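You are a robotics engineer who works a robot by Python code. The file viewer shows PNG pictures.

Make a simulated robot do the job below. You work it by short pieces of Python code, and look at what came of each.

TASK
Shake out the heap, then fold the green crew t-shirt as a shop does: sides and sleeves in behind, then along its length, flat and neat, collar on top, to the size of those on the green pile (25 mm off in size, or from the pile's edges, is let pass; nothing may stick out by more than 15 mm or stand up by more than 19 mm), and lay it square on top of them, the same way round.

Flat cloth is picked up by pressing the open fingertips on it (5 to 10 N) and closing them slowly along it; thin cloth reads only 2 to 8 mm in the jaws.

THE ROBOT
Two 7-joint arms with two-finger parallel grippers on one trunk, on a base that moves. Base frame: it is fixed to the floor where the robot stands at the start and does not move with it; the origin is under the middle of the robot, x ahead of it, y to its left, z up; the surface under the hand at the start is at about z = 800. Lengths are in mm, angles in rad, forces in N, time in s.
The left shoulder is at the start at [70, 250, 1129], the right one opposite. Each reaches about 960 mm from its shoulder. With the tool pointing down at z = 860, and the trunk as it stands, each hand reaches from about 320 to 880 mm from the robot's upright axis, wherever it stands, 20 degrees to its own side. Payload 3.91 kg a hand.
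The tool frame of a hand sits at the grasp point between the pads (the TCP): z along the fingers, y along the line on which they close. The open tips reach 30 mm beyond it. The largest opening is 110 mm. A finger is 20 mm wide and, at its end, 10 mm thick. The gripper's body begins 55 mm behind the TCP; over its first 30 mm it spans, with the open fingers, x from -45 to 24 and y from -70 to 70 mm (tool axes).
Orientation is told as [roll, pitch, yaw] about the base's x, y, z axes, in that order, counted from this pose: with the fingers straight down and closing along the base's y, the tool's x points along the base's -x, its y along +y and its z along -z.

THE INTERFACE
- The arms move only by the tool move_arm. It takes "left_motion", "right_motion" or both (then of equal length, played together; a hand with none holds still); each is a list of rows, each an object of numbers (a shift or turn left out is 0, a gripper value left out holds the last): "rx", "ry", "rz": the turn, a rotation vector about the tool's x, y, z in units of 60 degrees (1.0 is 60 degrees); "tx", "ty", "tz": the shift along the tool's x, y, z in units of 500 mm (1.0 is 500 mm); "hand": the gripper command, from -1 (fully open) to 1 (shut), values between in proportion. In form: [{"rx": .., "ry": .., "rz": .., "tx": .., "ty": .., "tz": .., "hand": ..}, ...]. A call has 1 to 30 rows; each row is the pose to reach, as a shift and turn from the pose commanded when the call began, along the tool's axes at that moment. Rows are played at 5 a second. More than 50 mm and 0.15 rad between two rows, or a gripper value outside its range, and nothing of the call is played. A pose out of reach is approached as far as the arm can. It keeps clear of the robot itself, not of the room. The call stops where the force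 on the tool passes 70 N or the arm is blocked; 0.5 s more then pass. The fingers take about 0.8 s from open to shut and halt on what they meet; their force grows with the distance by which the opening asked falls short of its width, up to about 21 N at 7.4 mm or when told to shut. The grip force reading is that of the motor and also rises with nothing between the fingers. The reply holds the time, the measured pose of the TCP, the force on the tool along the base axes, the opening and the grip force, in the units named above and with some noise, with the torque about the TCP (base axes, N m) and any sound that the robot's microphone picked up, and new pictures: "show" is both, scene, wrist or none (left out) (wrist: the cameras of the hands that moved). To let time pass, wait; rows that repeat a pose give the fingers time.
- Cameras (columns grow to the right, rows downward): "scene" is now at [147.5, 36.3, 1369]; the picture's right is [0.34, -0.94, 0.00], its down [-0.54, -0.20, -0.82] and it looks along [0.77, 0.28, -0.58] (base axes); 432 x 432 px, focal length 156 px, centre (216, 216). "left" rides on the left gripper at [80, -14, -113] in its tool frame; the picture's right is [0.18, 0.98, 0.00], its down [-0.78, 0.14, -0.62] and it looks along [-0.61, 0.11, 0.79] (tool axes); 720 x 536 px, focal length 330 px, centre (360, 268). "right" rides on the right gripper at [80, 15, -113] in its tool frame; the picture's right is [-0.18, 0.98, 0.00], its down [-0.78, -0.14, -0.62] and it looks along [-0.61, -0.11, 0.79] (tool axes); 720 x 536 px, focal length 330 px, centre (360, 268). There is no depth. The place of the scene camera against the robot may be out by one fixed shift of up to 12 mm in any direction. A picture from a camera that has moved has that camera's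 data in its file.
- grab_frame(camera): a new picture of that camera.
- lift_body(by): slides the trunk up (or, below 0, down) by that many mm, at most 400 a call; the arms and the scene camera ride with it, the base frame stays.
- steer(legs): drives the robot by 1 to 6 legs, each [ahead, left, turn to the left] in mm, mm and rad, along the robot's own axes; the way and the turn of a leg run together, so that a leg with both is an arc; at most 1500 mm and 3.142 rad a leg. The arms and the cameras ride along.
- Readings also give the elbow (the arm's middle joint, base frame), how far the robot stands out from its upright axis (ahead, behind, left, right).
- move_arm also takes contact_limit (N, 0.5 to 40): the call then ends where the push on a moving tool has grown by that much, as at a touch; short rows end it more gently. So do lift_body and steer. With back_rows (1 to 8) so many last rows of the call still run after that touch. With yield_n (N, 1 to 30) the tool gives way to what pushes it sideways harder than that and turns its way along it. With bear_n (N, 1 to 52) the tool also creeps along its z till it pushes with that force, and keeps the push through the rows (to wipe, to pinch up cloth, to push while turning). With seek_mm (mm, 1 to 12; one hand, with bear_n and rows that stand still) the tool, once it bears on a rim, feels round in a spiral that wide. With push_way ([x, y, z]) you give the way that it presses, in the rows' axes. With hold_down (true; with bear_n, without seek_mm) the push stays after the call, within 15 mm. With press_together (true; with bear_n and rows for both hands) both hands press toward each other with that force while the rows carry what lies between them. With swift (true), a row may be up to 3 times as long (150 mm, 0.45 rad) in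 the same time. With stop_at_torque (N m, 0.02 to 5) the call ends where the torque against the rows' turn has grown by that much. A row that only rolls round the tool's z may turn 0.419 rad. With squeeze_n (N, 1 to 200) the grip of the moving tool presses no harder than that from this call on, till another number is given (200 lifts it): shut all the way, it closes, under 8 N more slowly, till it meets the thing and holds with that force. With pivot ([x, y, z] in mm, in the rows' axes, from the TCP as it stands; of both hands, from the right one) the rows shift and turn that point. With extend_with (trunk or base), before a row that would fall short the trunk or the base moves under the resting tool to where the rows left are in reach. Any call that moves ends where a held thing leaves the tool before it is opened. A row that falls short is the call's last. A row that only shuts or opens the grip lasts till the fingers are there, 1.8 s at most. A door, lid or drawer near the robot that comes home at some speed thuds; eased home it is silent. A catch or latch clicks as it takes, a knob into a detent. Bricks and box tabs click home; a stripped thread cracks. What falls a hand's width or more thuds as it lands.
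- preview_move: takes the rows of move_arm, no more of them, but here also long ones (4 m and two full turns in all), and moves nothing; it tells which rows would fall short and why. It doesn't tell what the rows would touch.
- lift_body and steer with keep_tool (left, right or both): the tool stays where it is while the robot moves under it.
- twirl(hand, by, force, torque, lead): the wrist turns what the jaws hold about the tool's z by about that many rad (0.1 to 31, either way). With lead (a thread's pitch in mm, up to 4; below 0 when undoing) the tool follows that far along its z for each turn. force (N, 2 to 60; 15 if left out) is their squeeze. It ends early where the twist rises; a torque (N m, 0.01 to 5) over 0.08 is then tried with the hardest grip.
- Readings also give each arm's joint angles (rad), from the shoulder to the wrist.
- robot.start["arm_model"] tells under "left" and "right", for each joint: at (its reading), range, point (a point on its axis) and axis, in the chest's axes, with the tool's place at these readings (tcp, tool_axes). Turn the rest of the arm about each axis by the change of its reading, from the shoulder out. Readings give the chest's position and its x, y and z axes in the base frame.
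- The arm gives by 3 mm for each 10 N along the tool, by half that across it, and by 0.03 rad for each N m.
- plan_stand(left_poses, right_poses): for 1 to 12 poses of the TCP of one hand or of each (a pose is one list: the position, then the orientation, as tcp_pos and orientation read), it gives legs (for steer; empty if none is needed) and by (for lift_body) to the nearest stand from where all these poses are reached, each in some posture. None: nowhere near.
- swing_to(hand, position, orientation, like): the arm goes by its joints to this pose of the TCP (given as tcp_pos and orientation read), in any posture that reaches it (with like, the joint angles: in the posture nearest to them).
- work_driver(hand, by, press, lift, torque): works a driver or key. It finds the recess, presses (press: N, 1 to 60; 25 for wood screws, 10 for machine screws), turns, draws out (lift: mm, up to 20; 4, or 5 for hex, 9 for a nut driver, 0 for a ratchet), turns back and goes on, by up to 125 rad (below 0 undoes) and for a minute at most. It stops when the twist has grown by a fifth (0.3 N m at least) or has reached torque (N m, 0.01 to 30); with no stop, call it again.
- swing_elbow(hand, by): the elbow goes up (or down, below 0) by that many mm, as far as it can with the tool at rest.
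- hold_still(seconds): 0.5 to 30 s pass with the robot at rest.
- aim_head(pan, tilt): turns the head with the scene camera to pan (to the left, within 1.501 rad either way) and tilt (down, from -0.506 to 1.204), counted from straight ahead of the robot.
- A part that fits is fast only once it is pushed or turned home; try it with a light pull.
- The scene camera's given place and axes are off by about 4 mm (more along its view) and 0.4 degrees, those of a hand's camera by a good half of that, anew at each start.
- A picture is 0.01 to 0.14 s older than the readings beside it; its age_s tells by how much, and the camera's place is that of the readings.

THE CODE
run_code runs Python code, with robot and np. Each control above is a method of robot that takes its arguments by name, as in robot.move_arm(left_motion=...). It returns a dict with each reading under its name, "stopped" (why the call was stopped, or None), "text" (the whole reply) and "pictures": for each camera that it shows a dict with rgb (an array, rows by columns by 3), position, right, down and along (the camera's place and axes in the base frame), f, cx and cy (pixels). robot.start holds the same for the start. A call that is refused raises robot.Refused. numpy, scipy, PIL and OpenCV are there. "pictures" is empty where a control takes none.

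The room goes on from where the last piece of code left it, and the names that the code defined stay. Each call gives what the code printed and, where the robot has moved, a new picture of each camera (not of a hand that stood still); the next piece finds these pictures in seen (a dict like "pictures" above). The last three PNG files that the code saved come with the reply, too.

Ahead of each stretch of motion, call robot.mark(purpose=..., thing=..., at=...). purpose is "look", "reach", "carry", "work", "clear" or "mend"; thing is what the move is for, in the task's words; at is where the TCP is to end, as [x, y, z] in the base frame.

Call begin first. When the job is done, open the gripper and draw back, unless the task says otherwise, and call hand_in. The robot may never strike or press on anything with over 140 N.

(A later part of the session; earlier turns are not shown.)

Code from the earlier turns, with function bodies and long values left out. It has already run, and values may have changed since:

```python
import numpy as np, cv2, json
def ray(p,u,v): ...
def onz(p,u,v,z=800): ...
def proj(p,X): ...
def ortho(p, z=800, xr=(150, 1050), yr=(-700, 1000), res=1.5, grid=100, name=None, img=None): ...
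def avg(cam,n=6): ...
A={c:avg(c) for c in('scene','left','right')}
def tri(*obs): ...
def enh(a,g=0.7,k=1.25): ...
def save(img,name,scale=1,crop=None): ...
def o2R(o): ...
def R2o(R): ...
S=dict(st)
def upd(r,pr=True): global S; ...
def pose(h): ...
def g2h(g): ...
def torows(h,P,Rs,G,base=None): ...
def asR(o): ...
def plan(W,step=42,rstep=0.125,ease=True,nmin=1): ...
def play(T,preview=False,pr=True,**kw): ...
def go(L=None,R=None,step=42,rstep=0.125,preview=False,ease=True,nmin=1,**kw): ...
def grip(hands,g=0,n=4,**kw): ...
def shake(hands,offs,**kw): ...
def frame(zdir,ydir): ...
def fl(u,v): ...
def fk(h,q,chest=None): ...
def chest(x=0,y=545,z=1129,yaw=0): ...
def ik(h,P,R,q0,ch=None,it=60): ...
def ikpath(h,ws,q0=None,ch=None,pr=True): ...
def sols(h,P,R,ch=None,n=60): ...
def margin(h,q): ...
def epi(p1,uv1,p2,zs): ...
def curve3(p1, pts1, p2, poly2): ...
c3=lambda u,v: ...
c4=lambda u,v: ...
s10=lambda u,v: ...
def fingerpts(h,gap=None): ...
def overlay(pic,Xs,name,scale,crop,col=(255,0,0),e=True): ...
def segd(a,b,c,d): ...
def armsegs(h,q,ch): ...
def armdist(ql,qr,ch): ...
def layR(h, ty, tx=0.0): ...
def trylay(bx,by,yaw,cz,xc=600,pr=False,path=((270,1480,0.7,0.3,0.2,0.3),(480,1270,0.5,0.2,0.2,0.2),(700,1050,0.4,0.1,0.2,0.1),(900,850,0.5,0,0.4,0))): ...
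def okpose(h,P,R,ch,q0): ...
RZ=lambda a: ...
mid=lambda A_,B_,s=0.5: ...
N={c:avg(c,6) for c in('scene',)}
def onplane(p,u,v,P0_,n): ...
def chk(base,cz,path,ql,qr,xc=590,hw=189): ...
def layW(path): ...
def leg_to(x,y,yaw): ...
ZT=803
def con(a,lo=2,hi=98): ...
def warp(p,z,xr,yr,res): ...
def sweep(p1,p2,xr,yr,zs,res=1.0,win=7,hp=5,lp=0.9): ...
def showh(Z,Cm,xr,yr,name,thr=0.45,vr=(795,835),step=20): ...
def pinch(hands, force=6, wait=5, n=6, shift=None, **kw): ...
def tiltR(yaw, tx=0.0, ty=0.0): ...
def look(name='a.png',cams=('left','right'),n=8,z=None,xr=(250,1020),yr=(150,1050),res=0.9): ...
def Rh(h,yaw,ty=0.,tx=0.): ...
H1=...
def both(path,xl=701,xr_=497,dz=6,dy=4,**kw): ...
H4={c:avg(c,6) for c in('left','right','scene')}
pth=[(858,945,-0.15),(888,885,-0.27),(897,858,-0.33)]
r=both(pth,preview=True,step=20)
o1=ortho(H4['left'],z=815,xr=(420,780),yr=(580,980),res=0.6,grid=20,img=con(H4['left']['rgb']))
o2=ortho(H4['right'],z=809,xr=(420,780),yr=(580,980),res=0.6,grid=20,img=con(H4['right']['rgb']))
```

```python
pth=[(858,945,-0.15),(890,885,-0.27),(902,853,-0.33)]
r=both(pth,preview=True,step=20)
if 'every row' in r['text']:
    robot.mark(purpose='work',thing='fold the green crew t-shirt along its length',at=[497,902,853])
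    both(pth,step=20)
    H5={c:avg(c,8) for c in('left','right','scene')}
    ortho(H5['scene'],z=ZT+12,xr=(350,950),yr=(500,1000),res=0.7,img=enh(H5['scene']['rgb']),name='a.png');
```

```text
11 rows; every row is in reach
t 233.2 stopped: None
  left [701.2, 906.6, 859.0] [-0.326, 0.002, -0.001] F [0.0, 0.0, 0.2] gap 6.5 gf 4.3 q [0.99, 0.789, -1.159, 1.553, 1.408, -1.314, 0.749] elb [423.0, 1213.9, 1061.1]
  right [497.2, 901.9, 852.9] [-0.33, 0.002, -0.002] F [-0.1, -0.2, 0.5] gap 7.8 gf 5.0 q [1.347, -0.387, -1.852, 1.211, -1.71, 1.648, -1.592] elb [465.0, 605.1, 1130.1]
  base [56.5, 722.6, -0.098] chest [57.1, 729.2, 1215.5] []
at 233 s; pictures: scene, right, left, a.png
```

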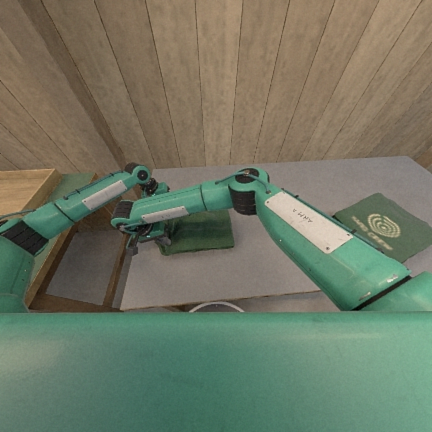

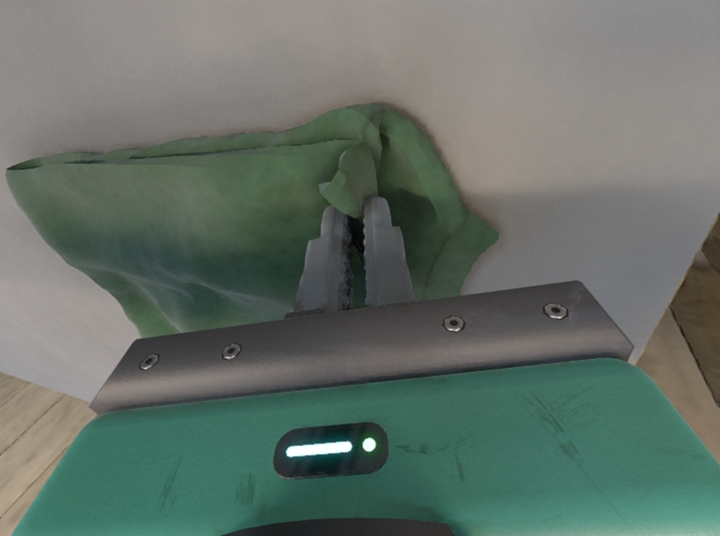

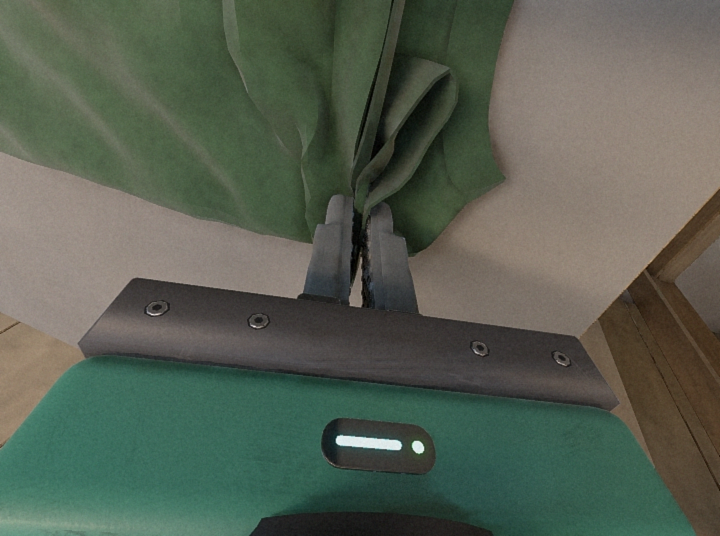

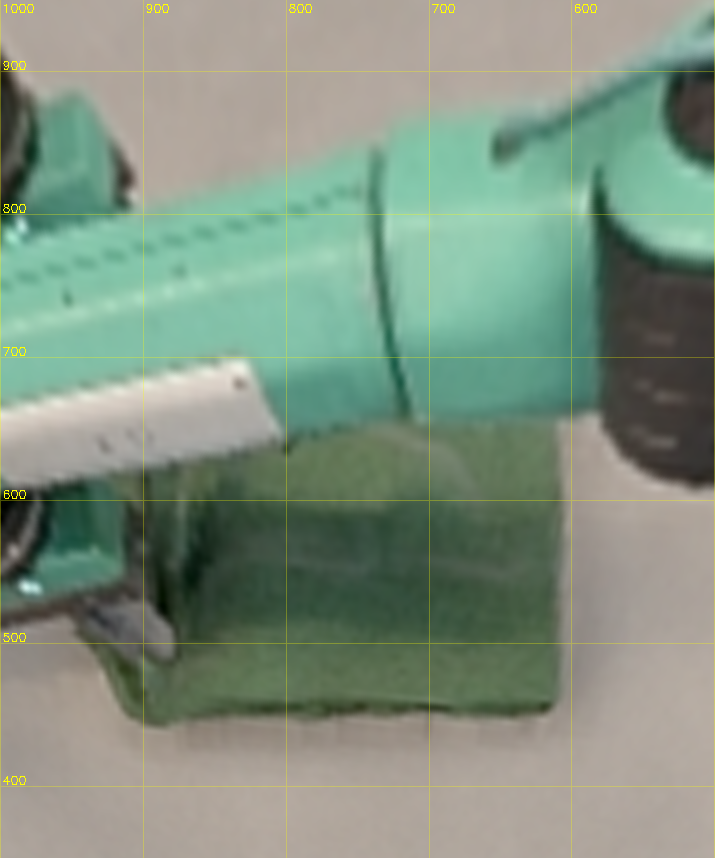

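```python
Rs=tiltR(0,0,-0.12)
robot.mark(purpose='reach',thing='collar end of the folded green crew t-shirt',at=[493,922,840])
# inner finger stays where it is; the outer one opens out over the shoulder
def openpath(h,x1,y_in,ztip):
    p,R=pose(h); t0=-0.33; P_=[];R_=[];G_=[]
    for s in np.linspace(0,1,7)[1:]:
        t=t0+(-0.12-t0)*min(1,s*1.4); g=8+(58-8)*s; Rr=tiltR(0,0,t)
        tip=np.array([p[0]+(x1-p[0])*s,y_in+2*s,ztip+4*s])
        P_.append(tip-Rr[:,2]*30+Rr[:,1]*g/2); R_.append(Rr); G_.append(g)
    return np.array(P_),np.array(R_),np.array(G_)
T={'left':openpath('left',702,893.5,832),'right':openpath('right',493,888.5,826)}
print(T['left'][0].round(),T['right'][0].round())
r=play(T,preview=True)
if 'every row' in r['text']:
    play(T)
    H6={c:avg(c,8) for c in('left','right','scene')}
    save(np.hstack([con(H6['left']['rgb'][0:330,200:560]),con(H6['right']['rgb'][0:330,200:560])]),'b.png',2.2)
```

```text
[[701. 910. 859.]
 [701. 913. 860.]
 [702. 916. 860.]
 [702. 919. 862.]
 [702. 923. 862.]
 [702. 928. 862.]] [[496. 905. 853.]
 [496. 908. 854.]
 [495. 911. 854.]
 [494. 914. 856.]
 [494. 918. 856.]
 [493. 923. 856.]]
6 rows; every row is in reach
t 234.8 stopped: None
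  left [701.7, 927.6, 861.9] [-0.124, 0.002, 0.0] F [0.0, -0.4, 0.1] gap 58.5 gf 0.0 q [1.052, 0.777, -1.223, 1.564, 1.292, -1.445, 0.82] elb [434.1, 1209.0, 1074.1]
  right [493.1, 923.4, 856.7] [-0.119, -0.003, -0.002] F [-0.6, 0.0, 0.3] gap 57.7 gf 0.0 q [1.333, -0.326, -1.794, 1.306, -1.759, 1.492, -1.562] elb [471.2, 581.9, 1124.0]
  base [56.5, 722.6, -0.098] chest [57.1, 729.2, 1215.4] []
at 235 s; pictures: scene, right, left, b.png
```

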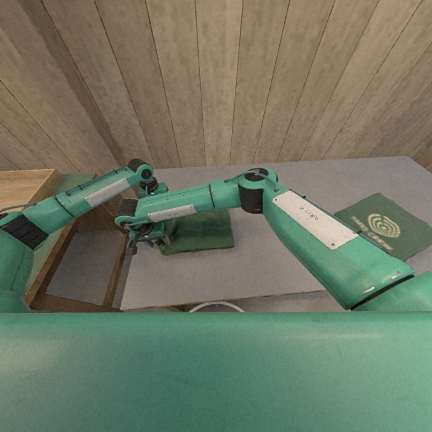

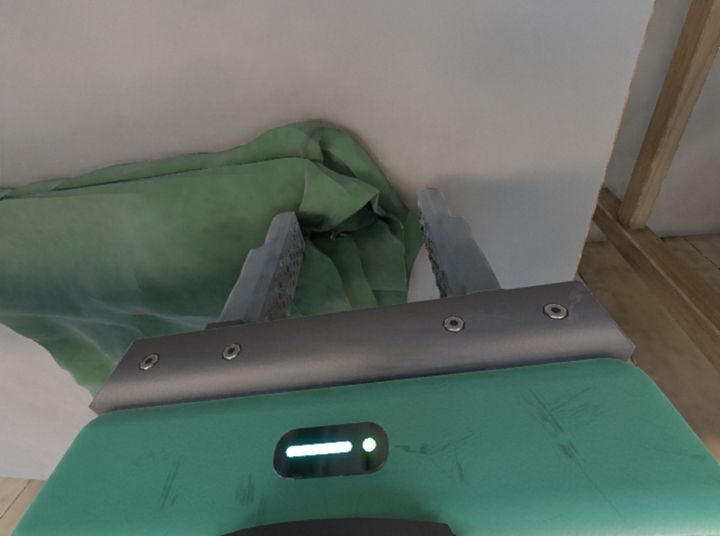

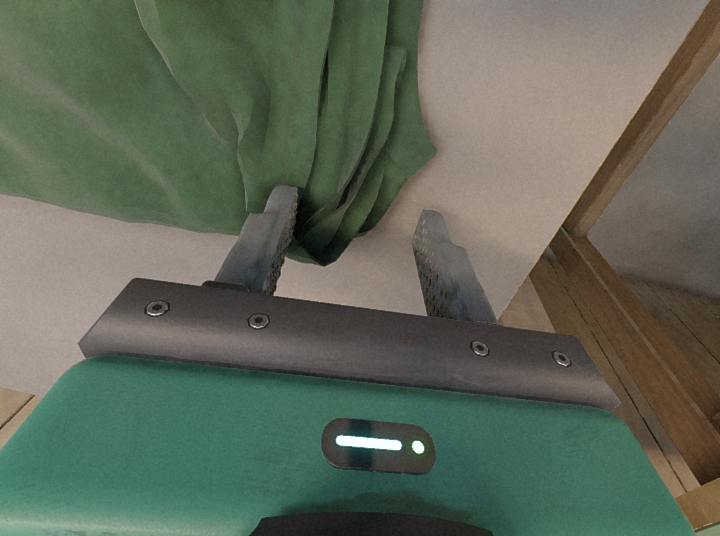

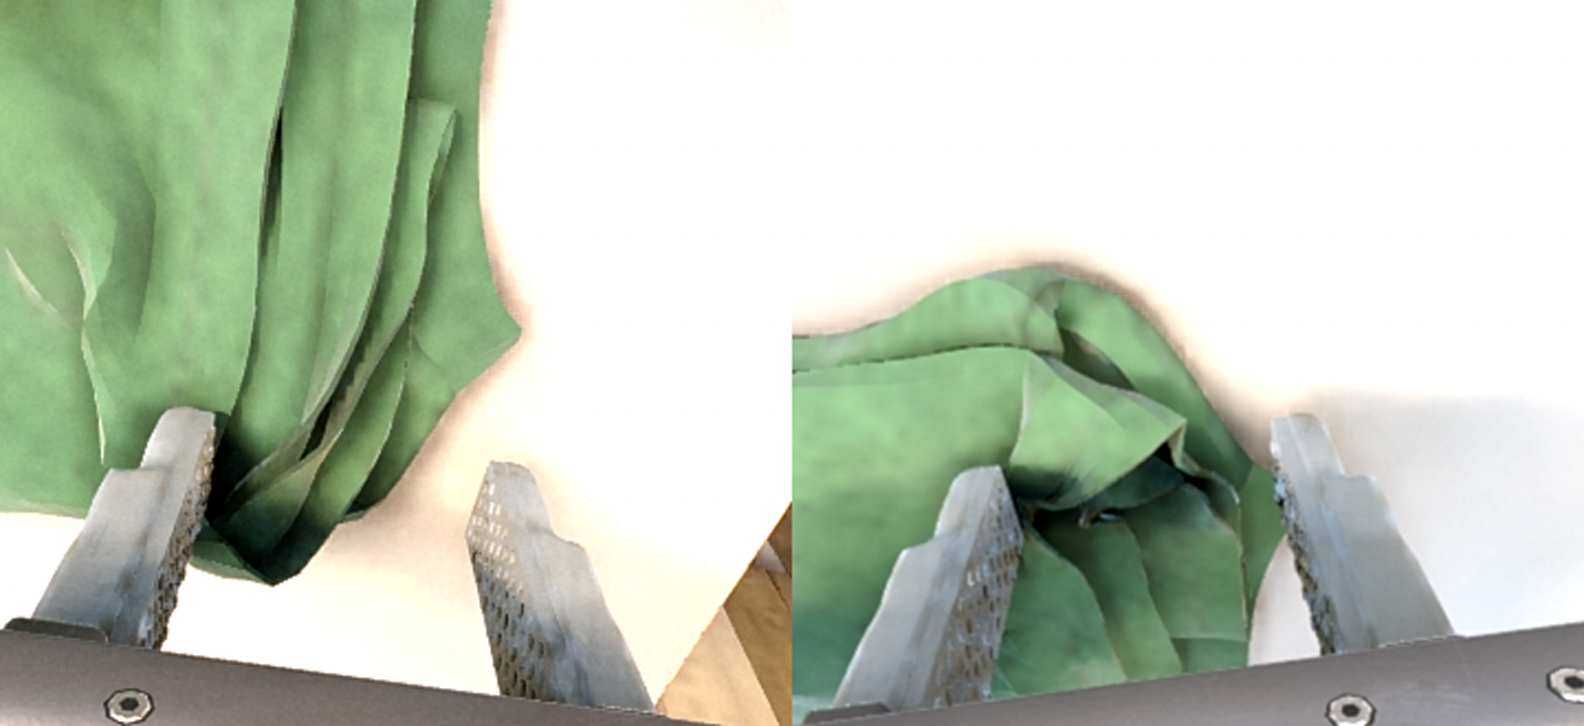

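```python
o1=ortho(H6['left'],z=828,xr=(600,760),yr=(820,980),res=0.25,grid=20,img=con(H6['left']['rgb']))
o2=ortho(H6['right'],z=822,xr=(430,590),yr=(820,980),res=0.25,grid=20,img=con(H6['right']['rgb']))
save(np.hstack([o1,o2]),'b.png',1.1)
o1=ortho(H6['left'],z=812,xr=(600,760),yr=(820,980),res=0.25,grid=20,img=con(H6['left']['rgb']))
o2=ortho(H6['right'],z=805,xr=(430,590),yr=(820,980),res=0.25,grid=20,img=con(H6['right']['rgb']))
save(np.hstack([o1,o2]),'c.png',1.1)
ortho(H6['scene'],z=ZT+15,xr=(400,800),yr=(560,1000),res=0.5,img=enh(H6['scene']['rgb']),name='a.png');
```

```text
at 235 s; pictures: b.png, c.png, a.png
```

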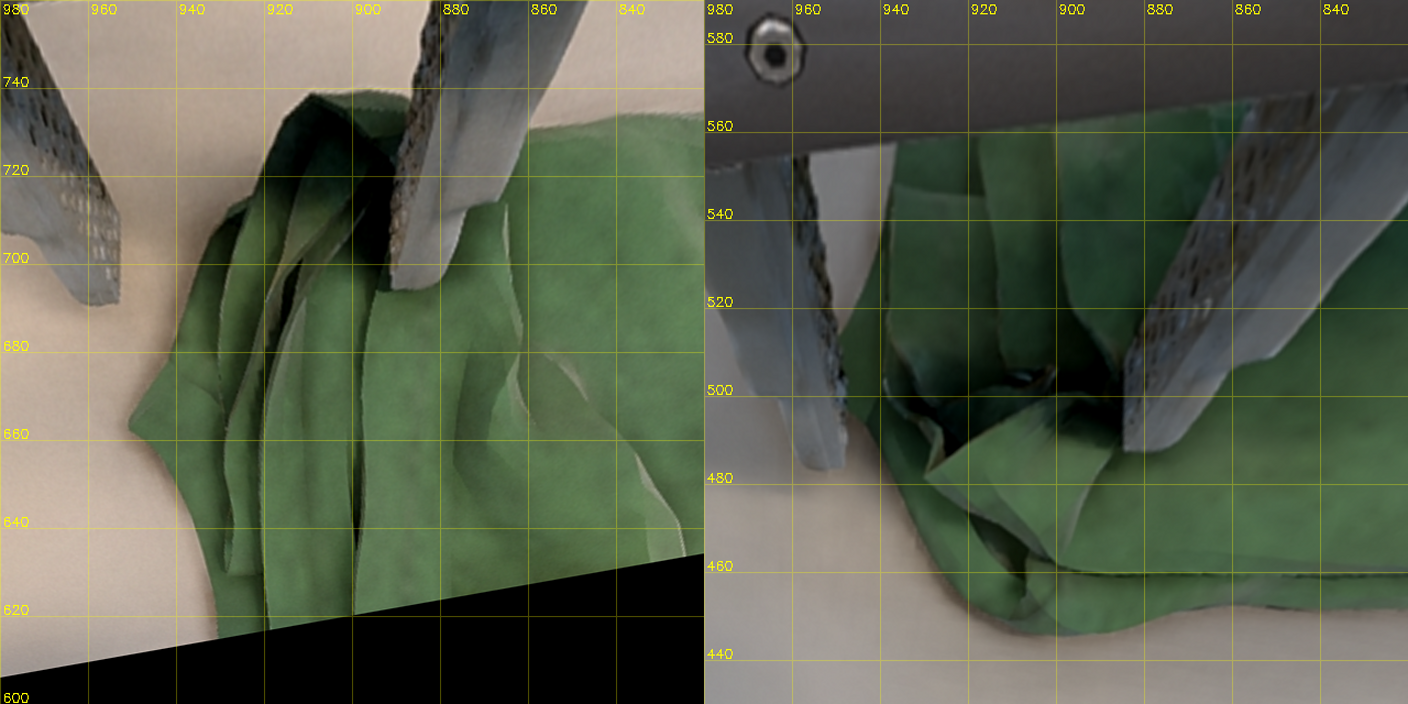

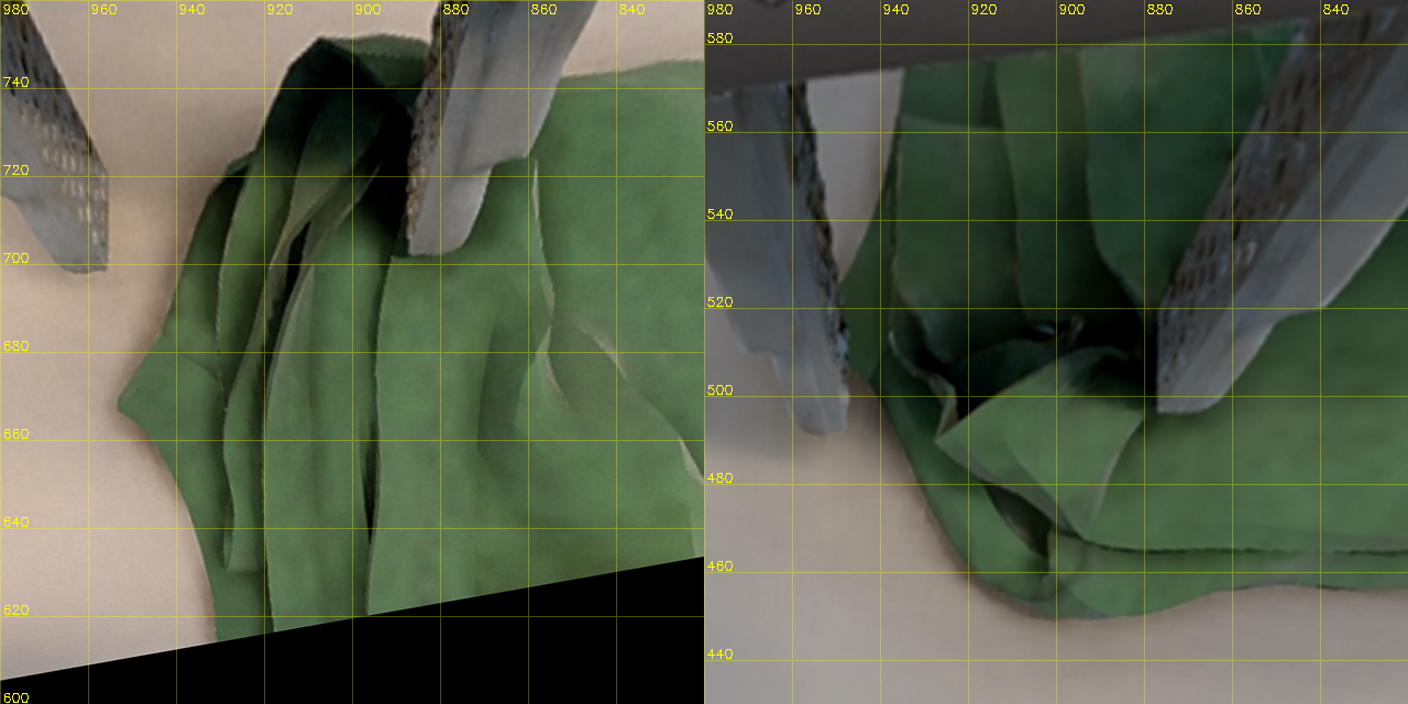

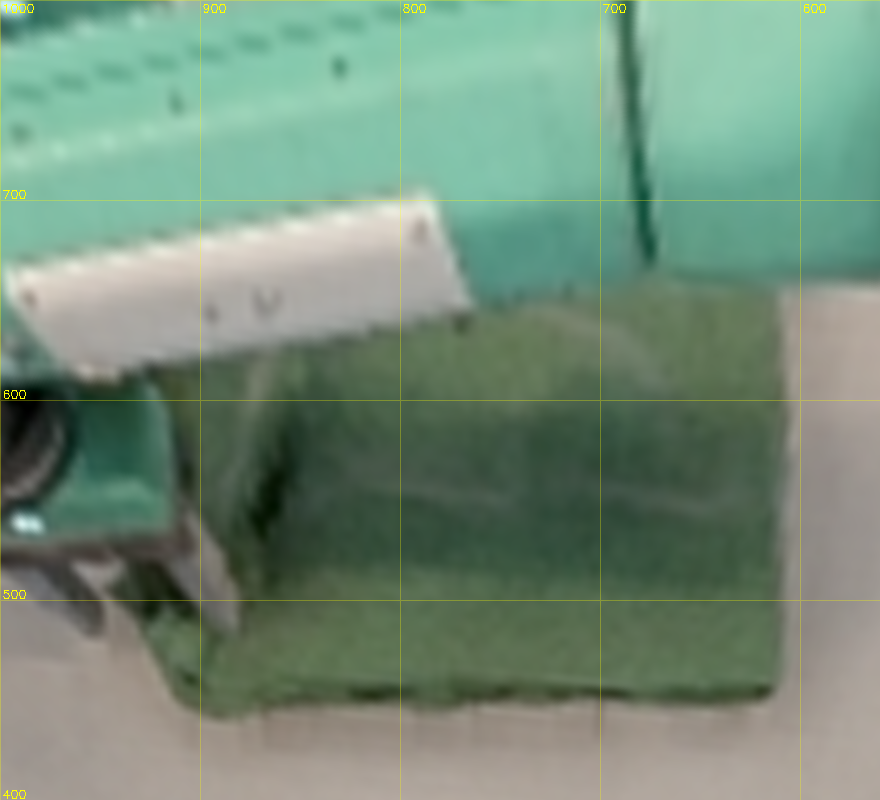

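```python
Rs=tiltR(0,0,-0.1)
robot.mark(purpose='reach',thing='collar end of the folded green crew t-shirt',at=[492,896,836])
go(L=[([701,926,873],Rs,62),([701,917,868],Rs,72),([701,917,847],Rs,72)],R=[([492,922,868],Rs,62),([492,915,863],Rs,72),([492,915,841],Rs,72)],step=12)
r=pinch(['left','right'],6,wait=4,n=10,shift={'left':-0.6,'right':-0.6},squeeze_n=200)
H7={c:avg(c,6) for c in('left','right')}
save(np.hstack([con(H7['left']['rgb'][0:330,200:560]),con(H7['right']['rgb'][0:330,200:560])]),'b.png',2.2)
```

```text
t 236.3 stopped: None
  left [700.7, 916.7, 847.4] [-0.105, -0.004, 0.0] F [0.7, 0.0, 1.4] gap 72.3 gf 0.0 q [1.038, 0.749, -1.237, 1.553, 1.253, -1.436, 0.841] elb [438.0, 1200.0, 1065.9]
  right [491.7, 914.7, 841.0] [-0.101, -0.002, 0.005] F [-0.5, 0.0, 0.8] gap 72.0 gf 0.2 q [1.314, -0.3, -1.815, 1.33, -1.78, 1.456, -1.562] elb [470.9, 571.0, 1114.9]
  base [56.5, 722.6, -0.098] chest [57.0, 729.0, 1215.5] []
t 244.3 stopped: None
  left [701.6, 897.7, 844.2] [-0.1, -0.01, 0.005] F [0.7, 1.6, 5.8] gap 7.8 gf 17.8 q [1.038, 0.709, -1.241, 1.541, 1.229, -1.442, 0.874] elb [444.9, 1186.1, 1061.0]
  right [491.7, 895.0, 835.9] [-0.098, -0.002, 0.007] F [-0.4, 1.7, 6.2] gap 8.6 gf 8.9 q [1.316, -0.25, -1.826, 1.386, -1.787, 1.44, -1.555] elb [476.0, 552.0, 1114.9]
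  base [56.5, 722.6, -0.098] chest [56.1, 728.7, 1215.4] []
at 246 s; pictures: scene, right, left, b.png
```

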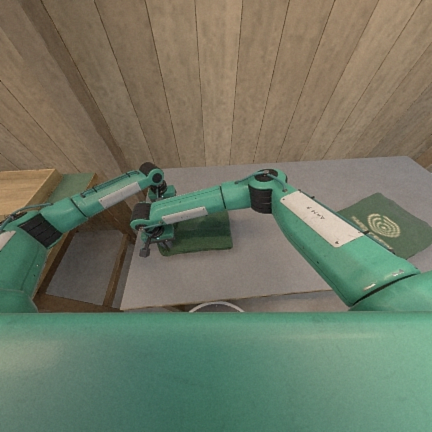

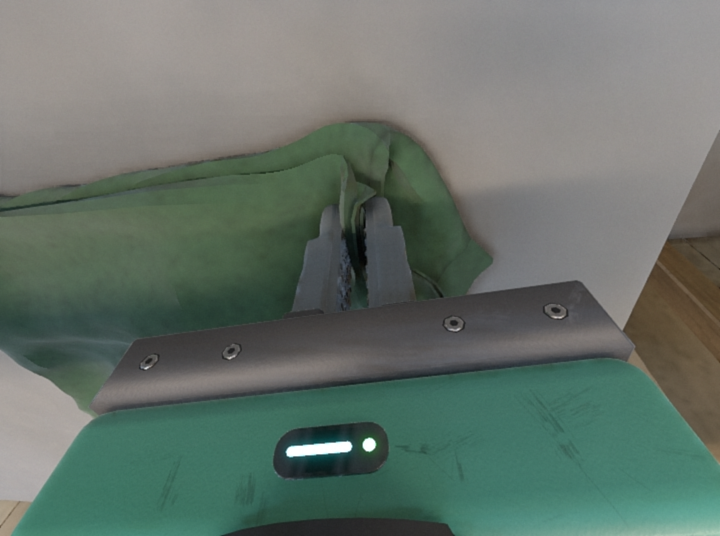

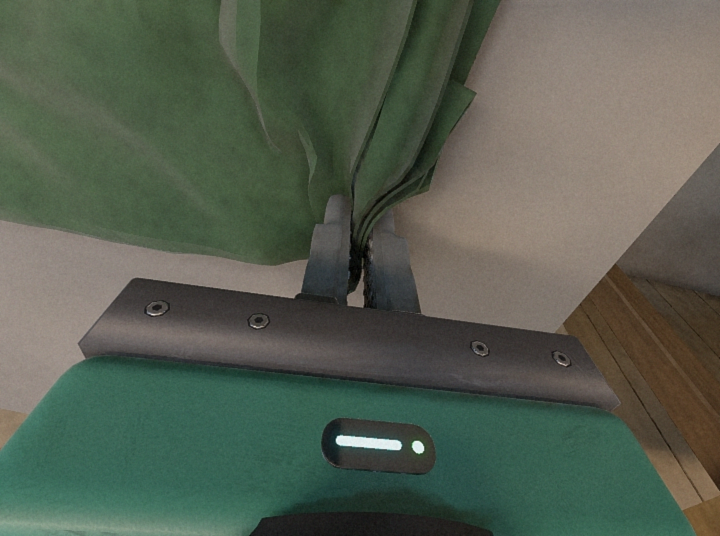

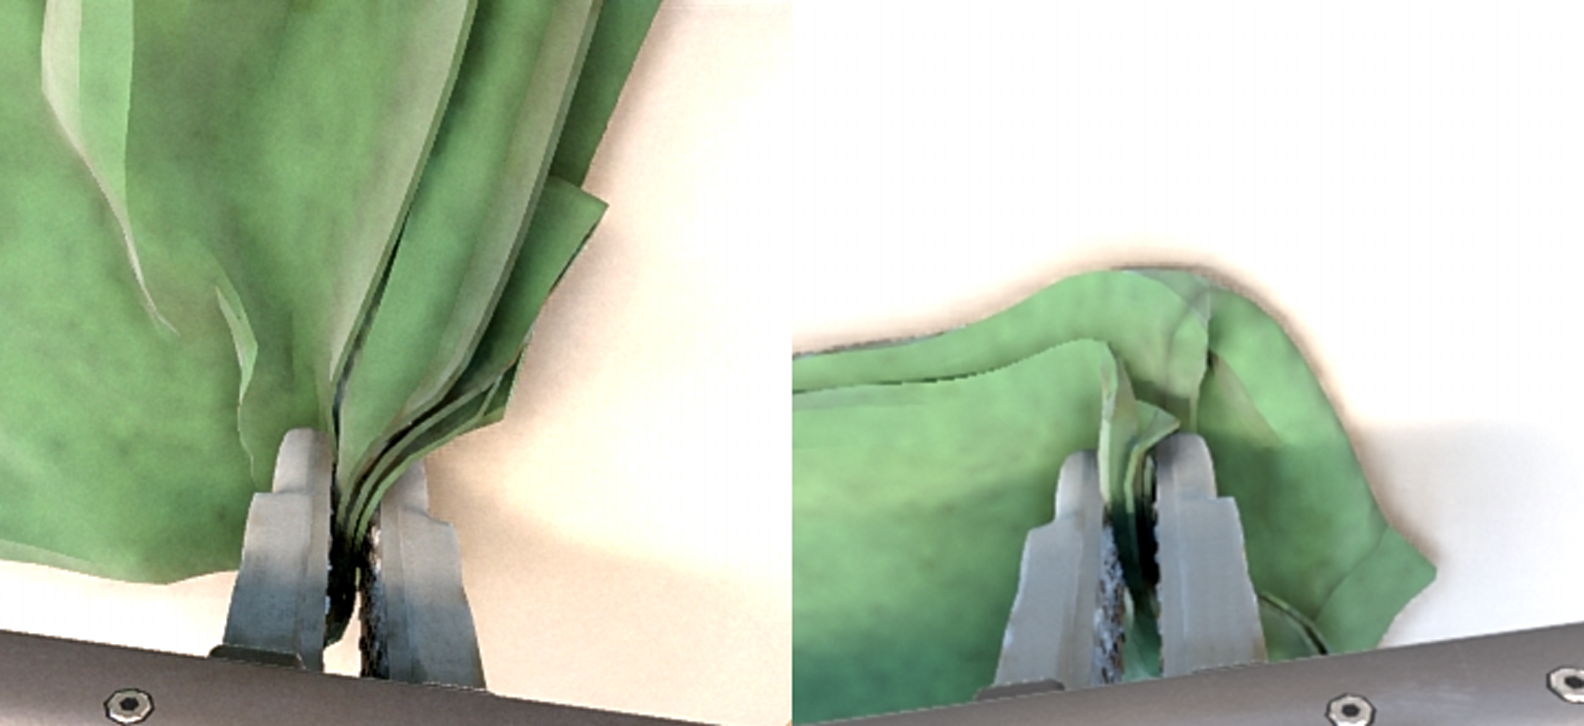

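```python
robot.mark(purpose='mend',thing='near shoulder of the folded green crew t-shirt',at=[490,920,837])
def by_outer(x,y_out,z_low,g,t):
    # TCP such that the outer (+y) finger's inner tip edge is at y_out, its lowest point at z_low
    Rr=tiltR(0,0,t); tip=np.array([x,y_out,z_low+5*abs(np.sin(t))])
    return tip-Rr[:,2]*30-Rr[:,1]*g/2,Rr
seq=[(492,897,817,9,-0.1),(491,910,820,24,-0.12),(491,928,819,44,-0.14),(490,945,816,64,-0.16),(490,950,810,70,-0.17),(490,950,804,70,-0.17)]
PR=[by_outer(*s) for s in seq]
play({'right':(np.array([p for p,_ in PR]),np.array([R for _,R in PR]),np.array([s[3] for s in seq],float))})
H8={c:avg(c,6) for c in('right',)}
o2=ortho(H8['right'],z=804,xr=(430,590),yr=(820,980),res=0.25,grid=20,img=enh(H8['right']['rgb'],0.6,1.3))
save(np.hstack([o2,cv2.resize(enh(H8['right']['rgb'][60:330,220:490],0.6,1.3).astype(np.float32),(640,640),interpolation=cv2.INTER_CUBIC)]),'b.png',1.1)
```

```text
t 247.2 stopped: None
  left [701.3, 897.0, 843.9] [-0.1, -0.01, 0.005] F [0.9, 1.7, 6.6] gap 7.8 gf 18.5 q [1.037, 0.709, -1.241, 1.543, 1.227, -1.442, 0.876] elb [445.1, 1185.9, 1060.0]
  right [489.9, 918.8, 838.0] [-0.175, 0.0, -0.004] F [-0.3, -0.2, 0.4] gap 69.4 gf 0.0 q [1.318, -0.353, -1.838, 1.262, -1.751, 1.506, -1.567] elb [466.1, 592.0, 1117.9]
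  base [56.5, 722.6, -0.098] chest [56.4, 728.7, 1215.4] []
at 248 s; pictures: scene, right, b.png
```

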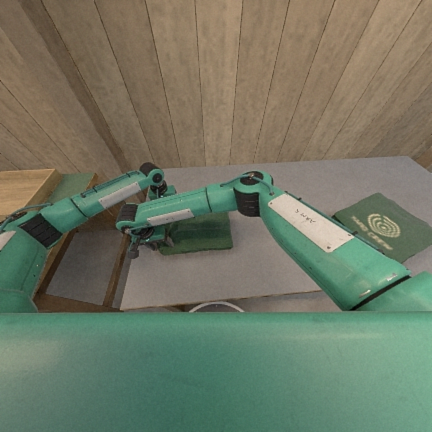

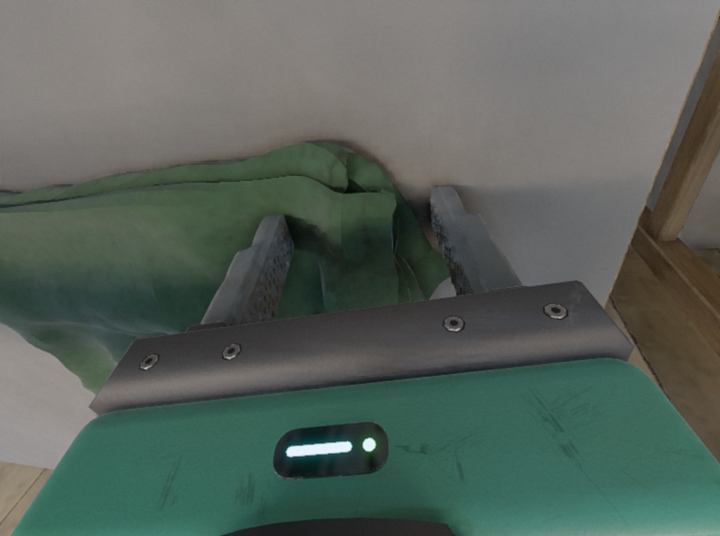

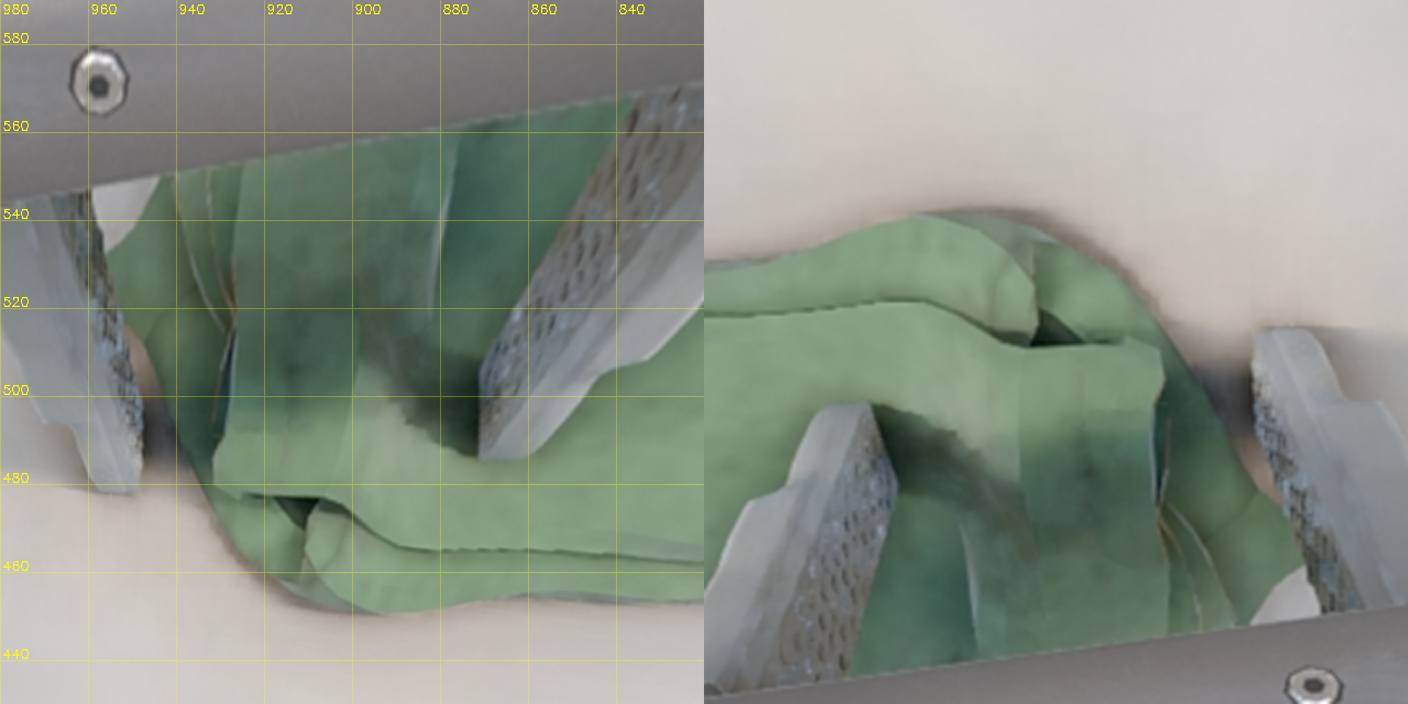

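```python
print({k:S[k] for k in('clock','right_tcp_pos','right_finger_gap','left_finger_gap')})
seq=[(950,70,-0.175)]*4+[(943,63,-0.18),(936,56,-0.19),(929,49,-0.21),(922,41,-0.23),(915,33,-0.26),(908,25,-0.28),(902,17,-0.28),(897,9,-0.28),(896,0,-0.28),(896,0,-0.28)]
PR=[by_outer(490,y,804,max(g,7),t) for y,g,t in seq]
T={'right':(np.array([p for p,_ in PR]),np.array([R for _,R in PR]),np.array([s[1] for s in seq],float))}
r=play(T,preview=True)
if 'every row' in r['text']:
    robot.mark(purpose='mend',thing='near shoulder of the folded green crew t-shirt',at=[490,900,834])
    play(T,bear_n=6,squeeze_n=200)
    H9={c:avg(c,6) for c in('right','left')}
    save(np.hstack([con(H9['left']['rgb'][0:330,200:560]),con(H9['right']['rgb'][0:330,200:560])]),'b.png',2.2)
```

```text
{'clock': 247.2, 'right_tcp_pos': [489.9, 918.8, 838.0], 'right_finger_gap': 69.4, 'left_finger_gap': 7.8}
14 rows; every row is in reach
t 254.6 stopped: None
  left [701.1, 896.9, 843.9] [-0.1, -0.01, 0.005] F [0.8, 1.8, 6.4] gap 7.8 gf 17.8 q [1.037, 0.707, -1.241, 1.541, 1.227, -1.44, 0.876] elb [445.1, 1185.9, 1060.0]
  right [489.9, 902.6, 835.5] [-0.283, -0.002, 0.005] F [-0.3, 1.2, 9.2] gap 9.9 gf 19.1 q [1.328, -0.372, -1.874, 1.241, -1.73, 1.58, -1.578] elb [465.0, 597.9, 1122.0]
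  base [56.5, 722.6, -0.098] chest [55.8, 728.7, 1215.4] []
at 255 s; pictures: scene, right, b.png
```

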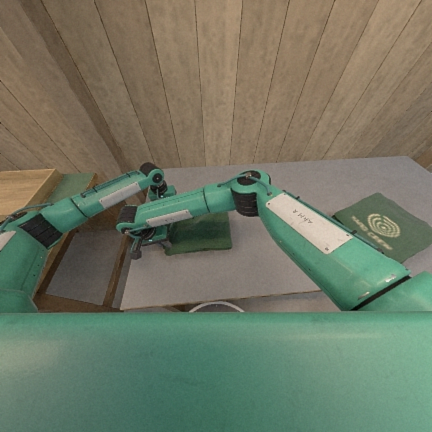

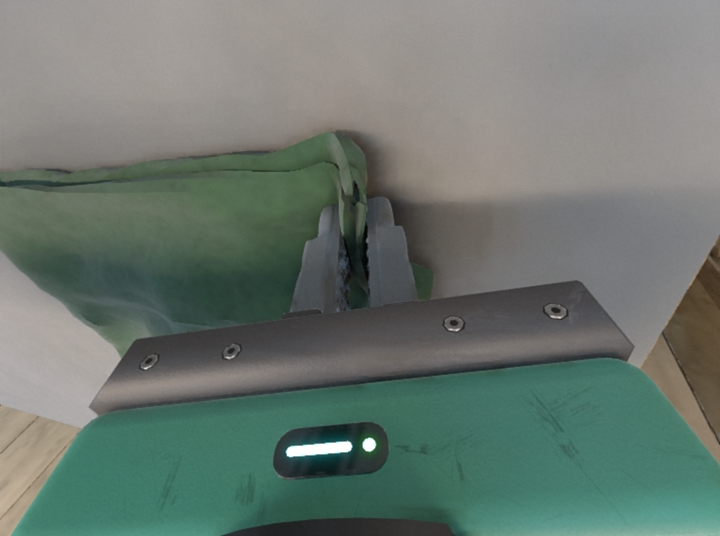

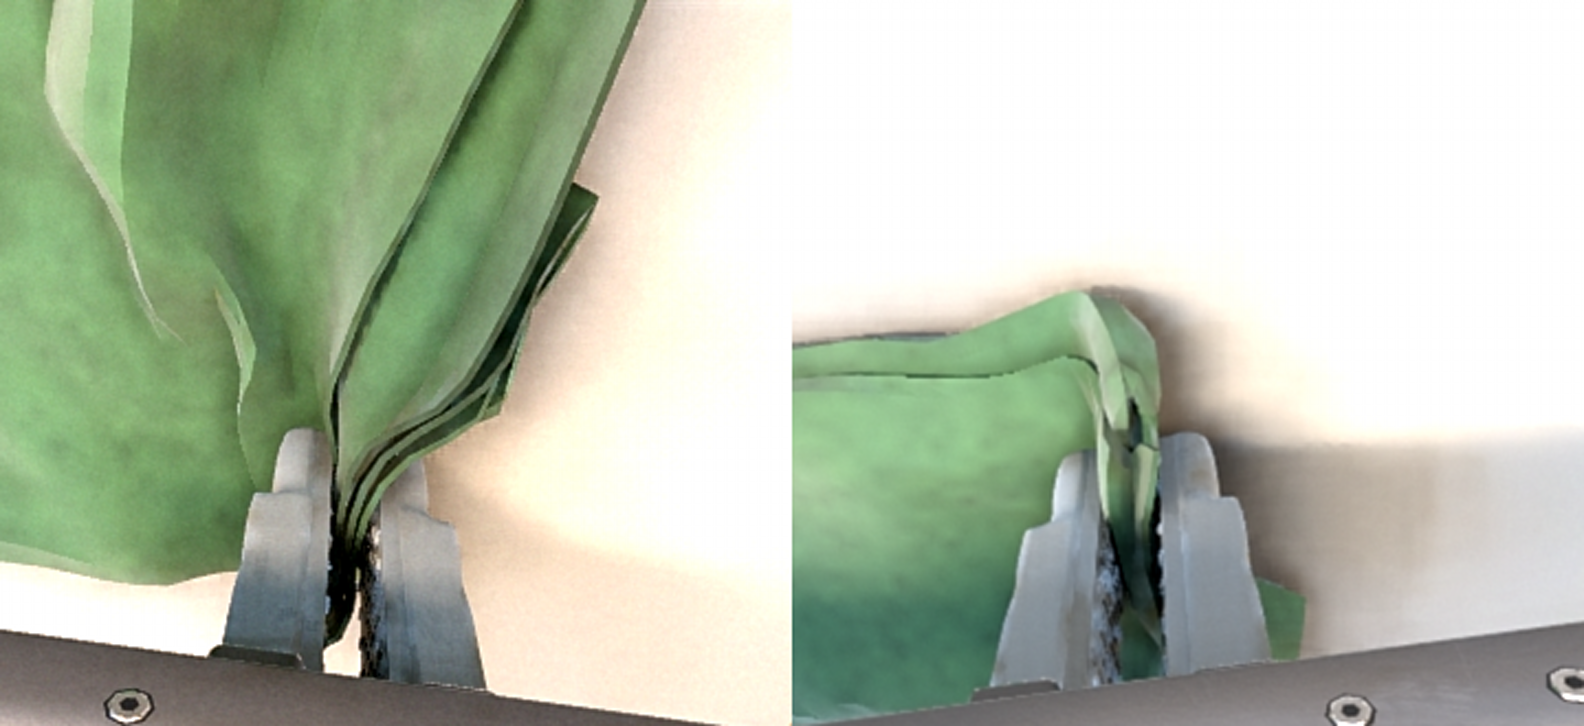

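```python
xr=(380,690); yr=(-270,150)
Z,Cm=sweep(A['right'],N['right'],(470,560),(-110,100),np.arange(815,855,0.5),win=14,hp=10,lp=2); m=Cm>0.8; print('pile top',np.percentile(Z[m],[10,50,90]),m.mean())
zp=float(np.median(Z[m]))
PD=np.array([np.sin(0.33),-np.cos(0.33),0]); PE=np.array([np.cos(0.33),np.sin(0.33),0]); PO=np.array([432,100,0.])
def pview(p,z,ur=(-60,410),vr=(-200,200),res=0.5,img=None,grid=20,box=None):
    # pile frame: u from the fold edge toward the collar (to the right), v across (up = far)
    us=np.arange(ur[0],ur[1],res); vs=np.arange(vr[1],vr[0],-res); V_,U_=np.meshgrid(vs,us,indexing='ij')
    P=PO+U_[...,None]*PD+V_[...,None]*PE+np.array([0,0,z]); uv=proj(p,P).astype(np.float32)
    o=cv2.remap(np.clip(enh(p['rgb']) if img is None else img,0,255).astype(np.uint8),uv[...,0]-0.5,uv[...,1]-0.5,cv2.INTER_CUBIC)
    o[((P-np.array(p['position']))@np.array(p['along']))<=0]=0; ov=o.copy()
    for u in range(int(np.ceil(ur[0]/grid))*grid,ur[1],grid): c=int((u-ur[0])/res); cv2.line(ov,(c,0),(c,o.shape[0]),(255,255,0),1)
    for v in range(int(np.ceil(vr[0]/grid))*grid,vr[1],grid): r=int((vr[1]-v)/res); cv2.line(ov,(0,r),(o.shape[1],r),(255,255,0),1)
    o=cv2.addWeighted(ov,0.18,o,0.82,0)
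    for u in range(int(np.ceil(ur[0]/grid/2))*grid*2,ur[1],grid*2): cv2.putText(o,str(u),(int((u-ur[0])/res)+1,12),0,0.4,(255,0,0),1)
    for v in range(int(np.ceil(vr[0]/grid/2))*grid*2,vr[1],grid*2): cv2.putText(o,str(v),(1,int((vr[1]-v)/res)-1),0,0.4,(255,0,0),1)
    if box is not None: cv2.polylines(o,[np.array([[(u-ur[0])/res,(vr[1]-v)/res] for u,v in box]).round().astype(np.int32)],True,(255,0,0),1)
    return o
save(pview(N['right'],zp),'a.png'); save(pview(A['right'],zp),'b.png'); save(pview(H1['right'],zp),'c.png')
```

```text
pile top [828.  840.  844.5] 0.8985185185185185
at 255 s; pictures: a.png, b.png, c.png
```

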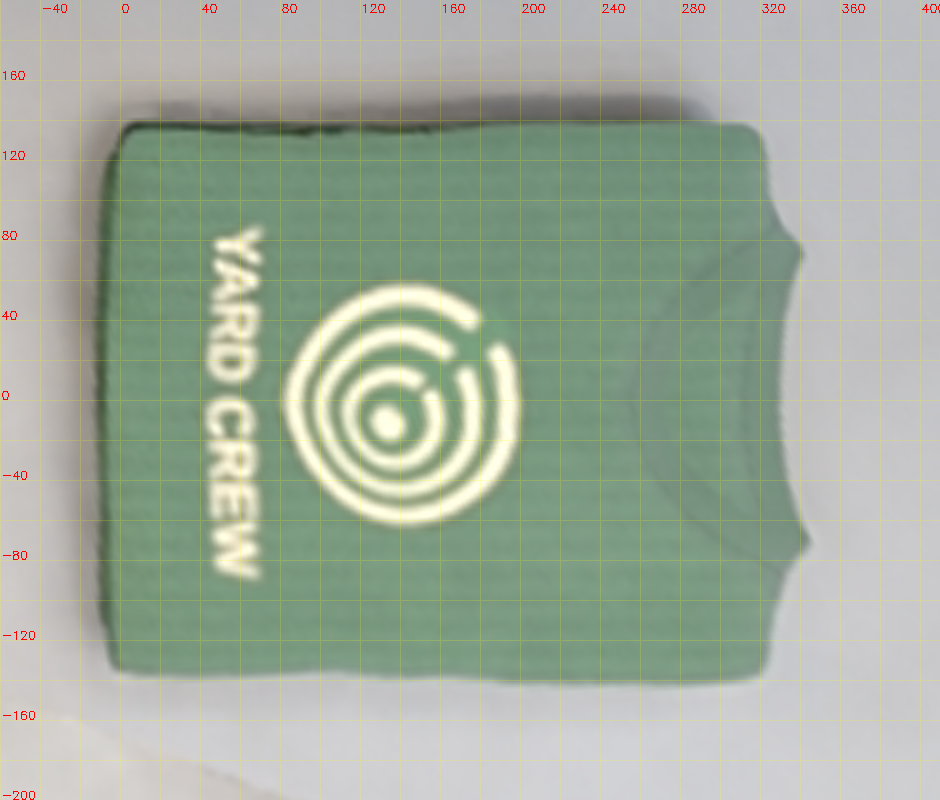

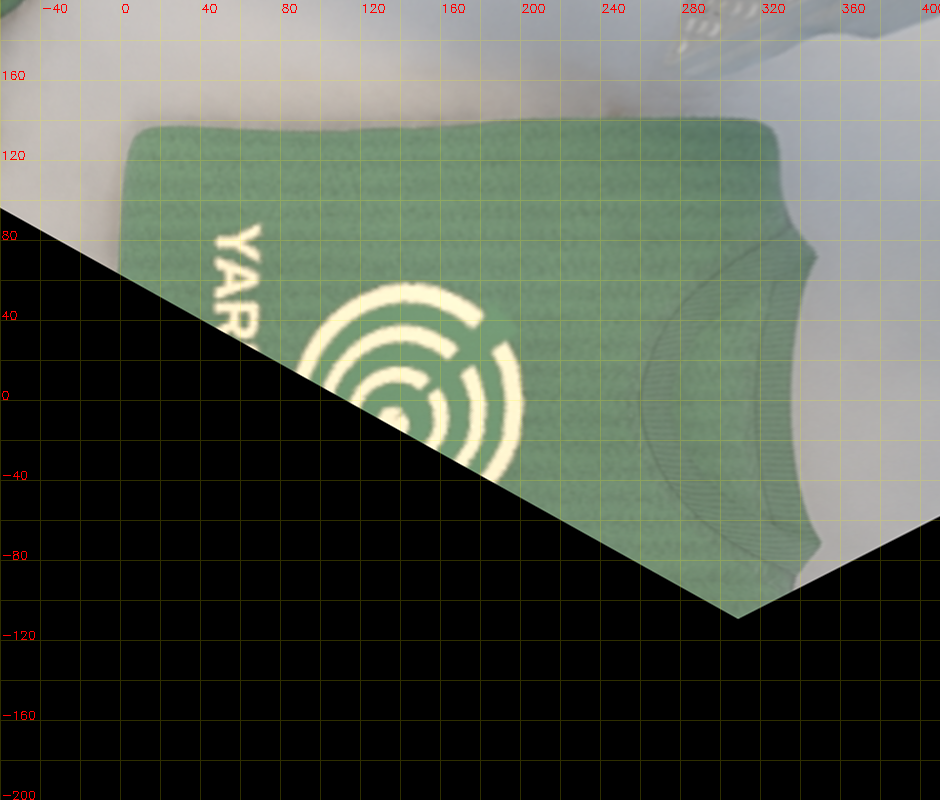

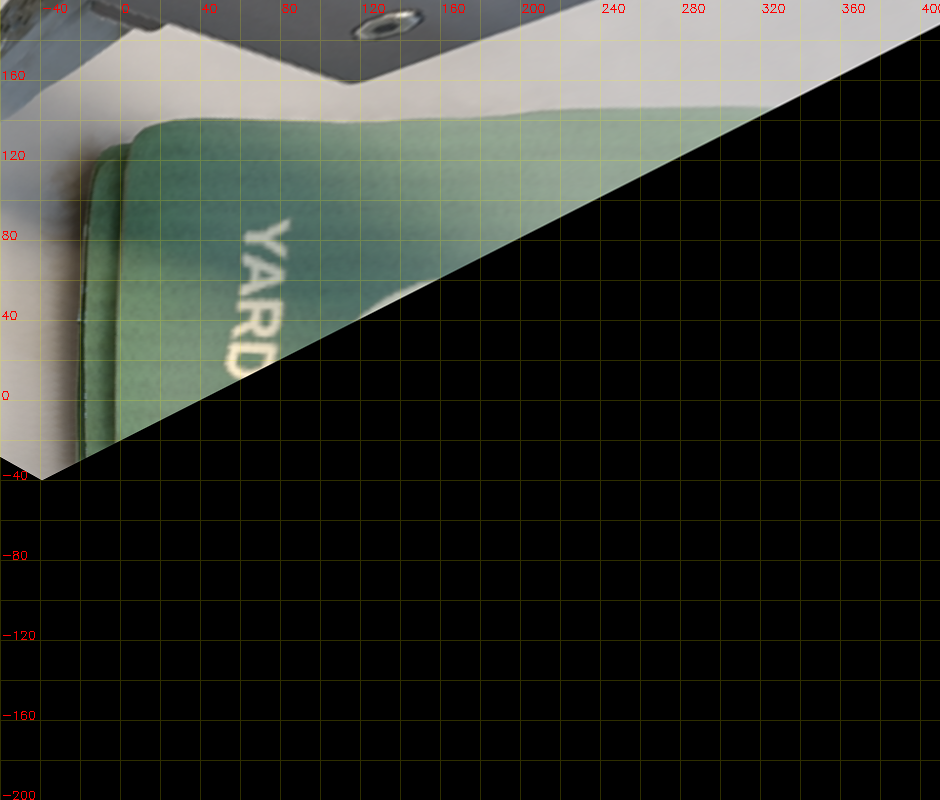

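```python
Pn={c:avg(c,4) for c in ('scene','left','right')}
save(enh(Pn['scene']['rgb']),'s.png',2); save(enh(Pn['left']['rgb']),'l.png'); save(enh(Pn['right']['rgb']),'r.png')
```

```text
at 255 s; pictures: s.png, l.png, r.png
```

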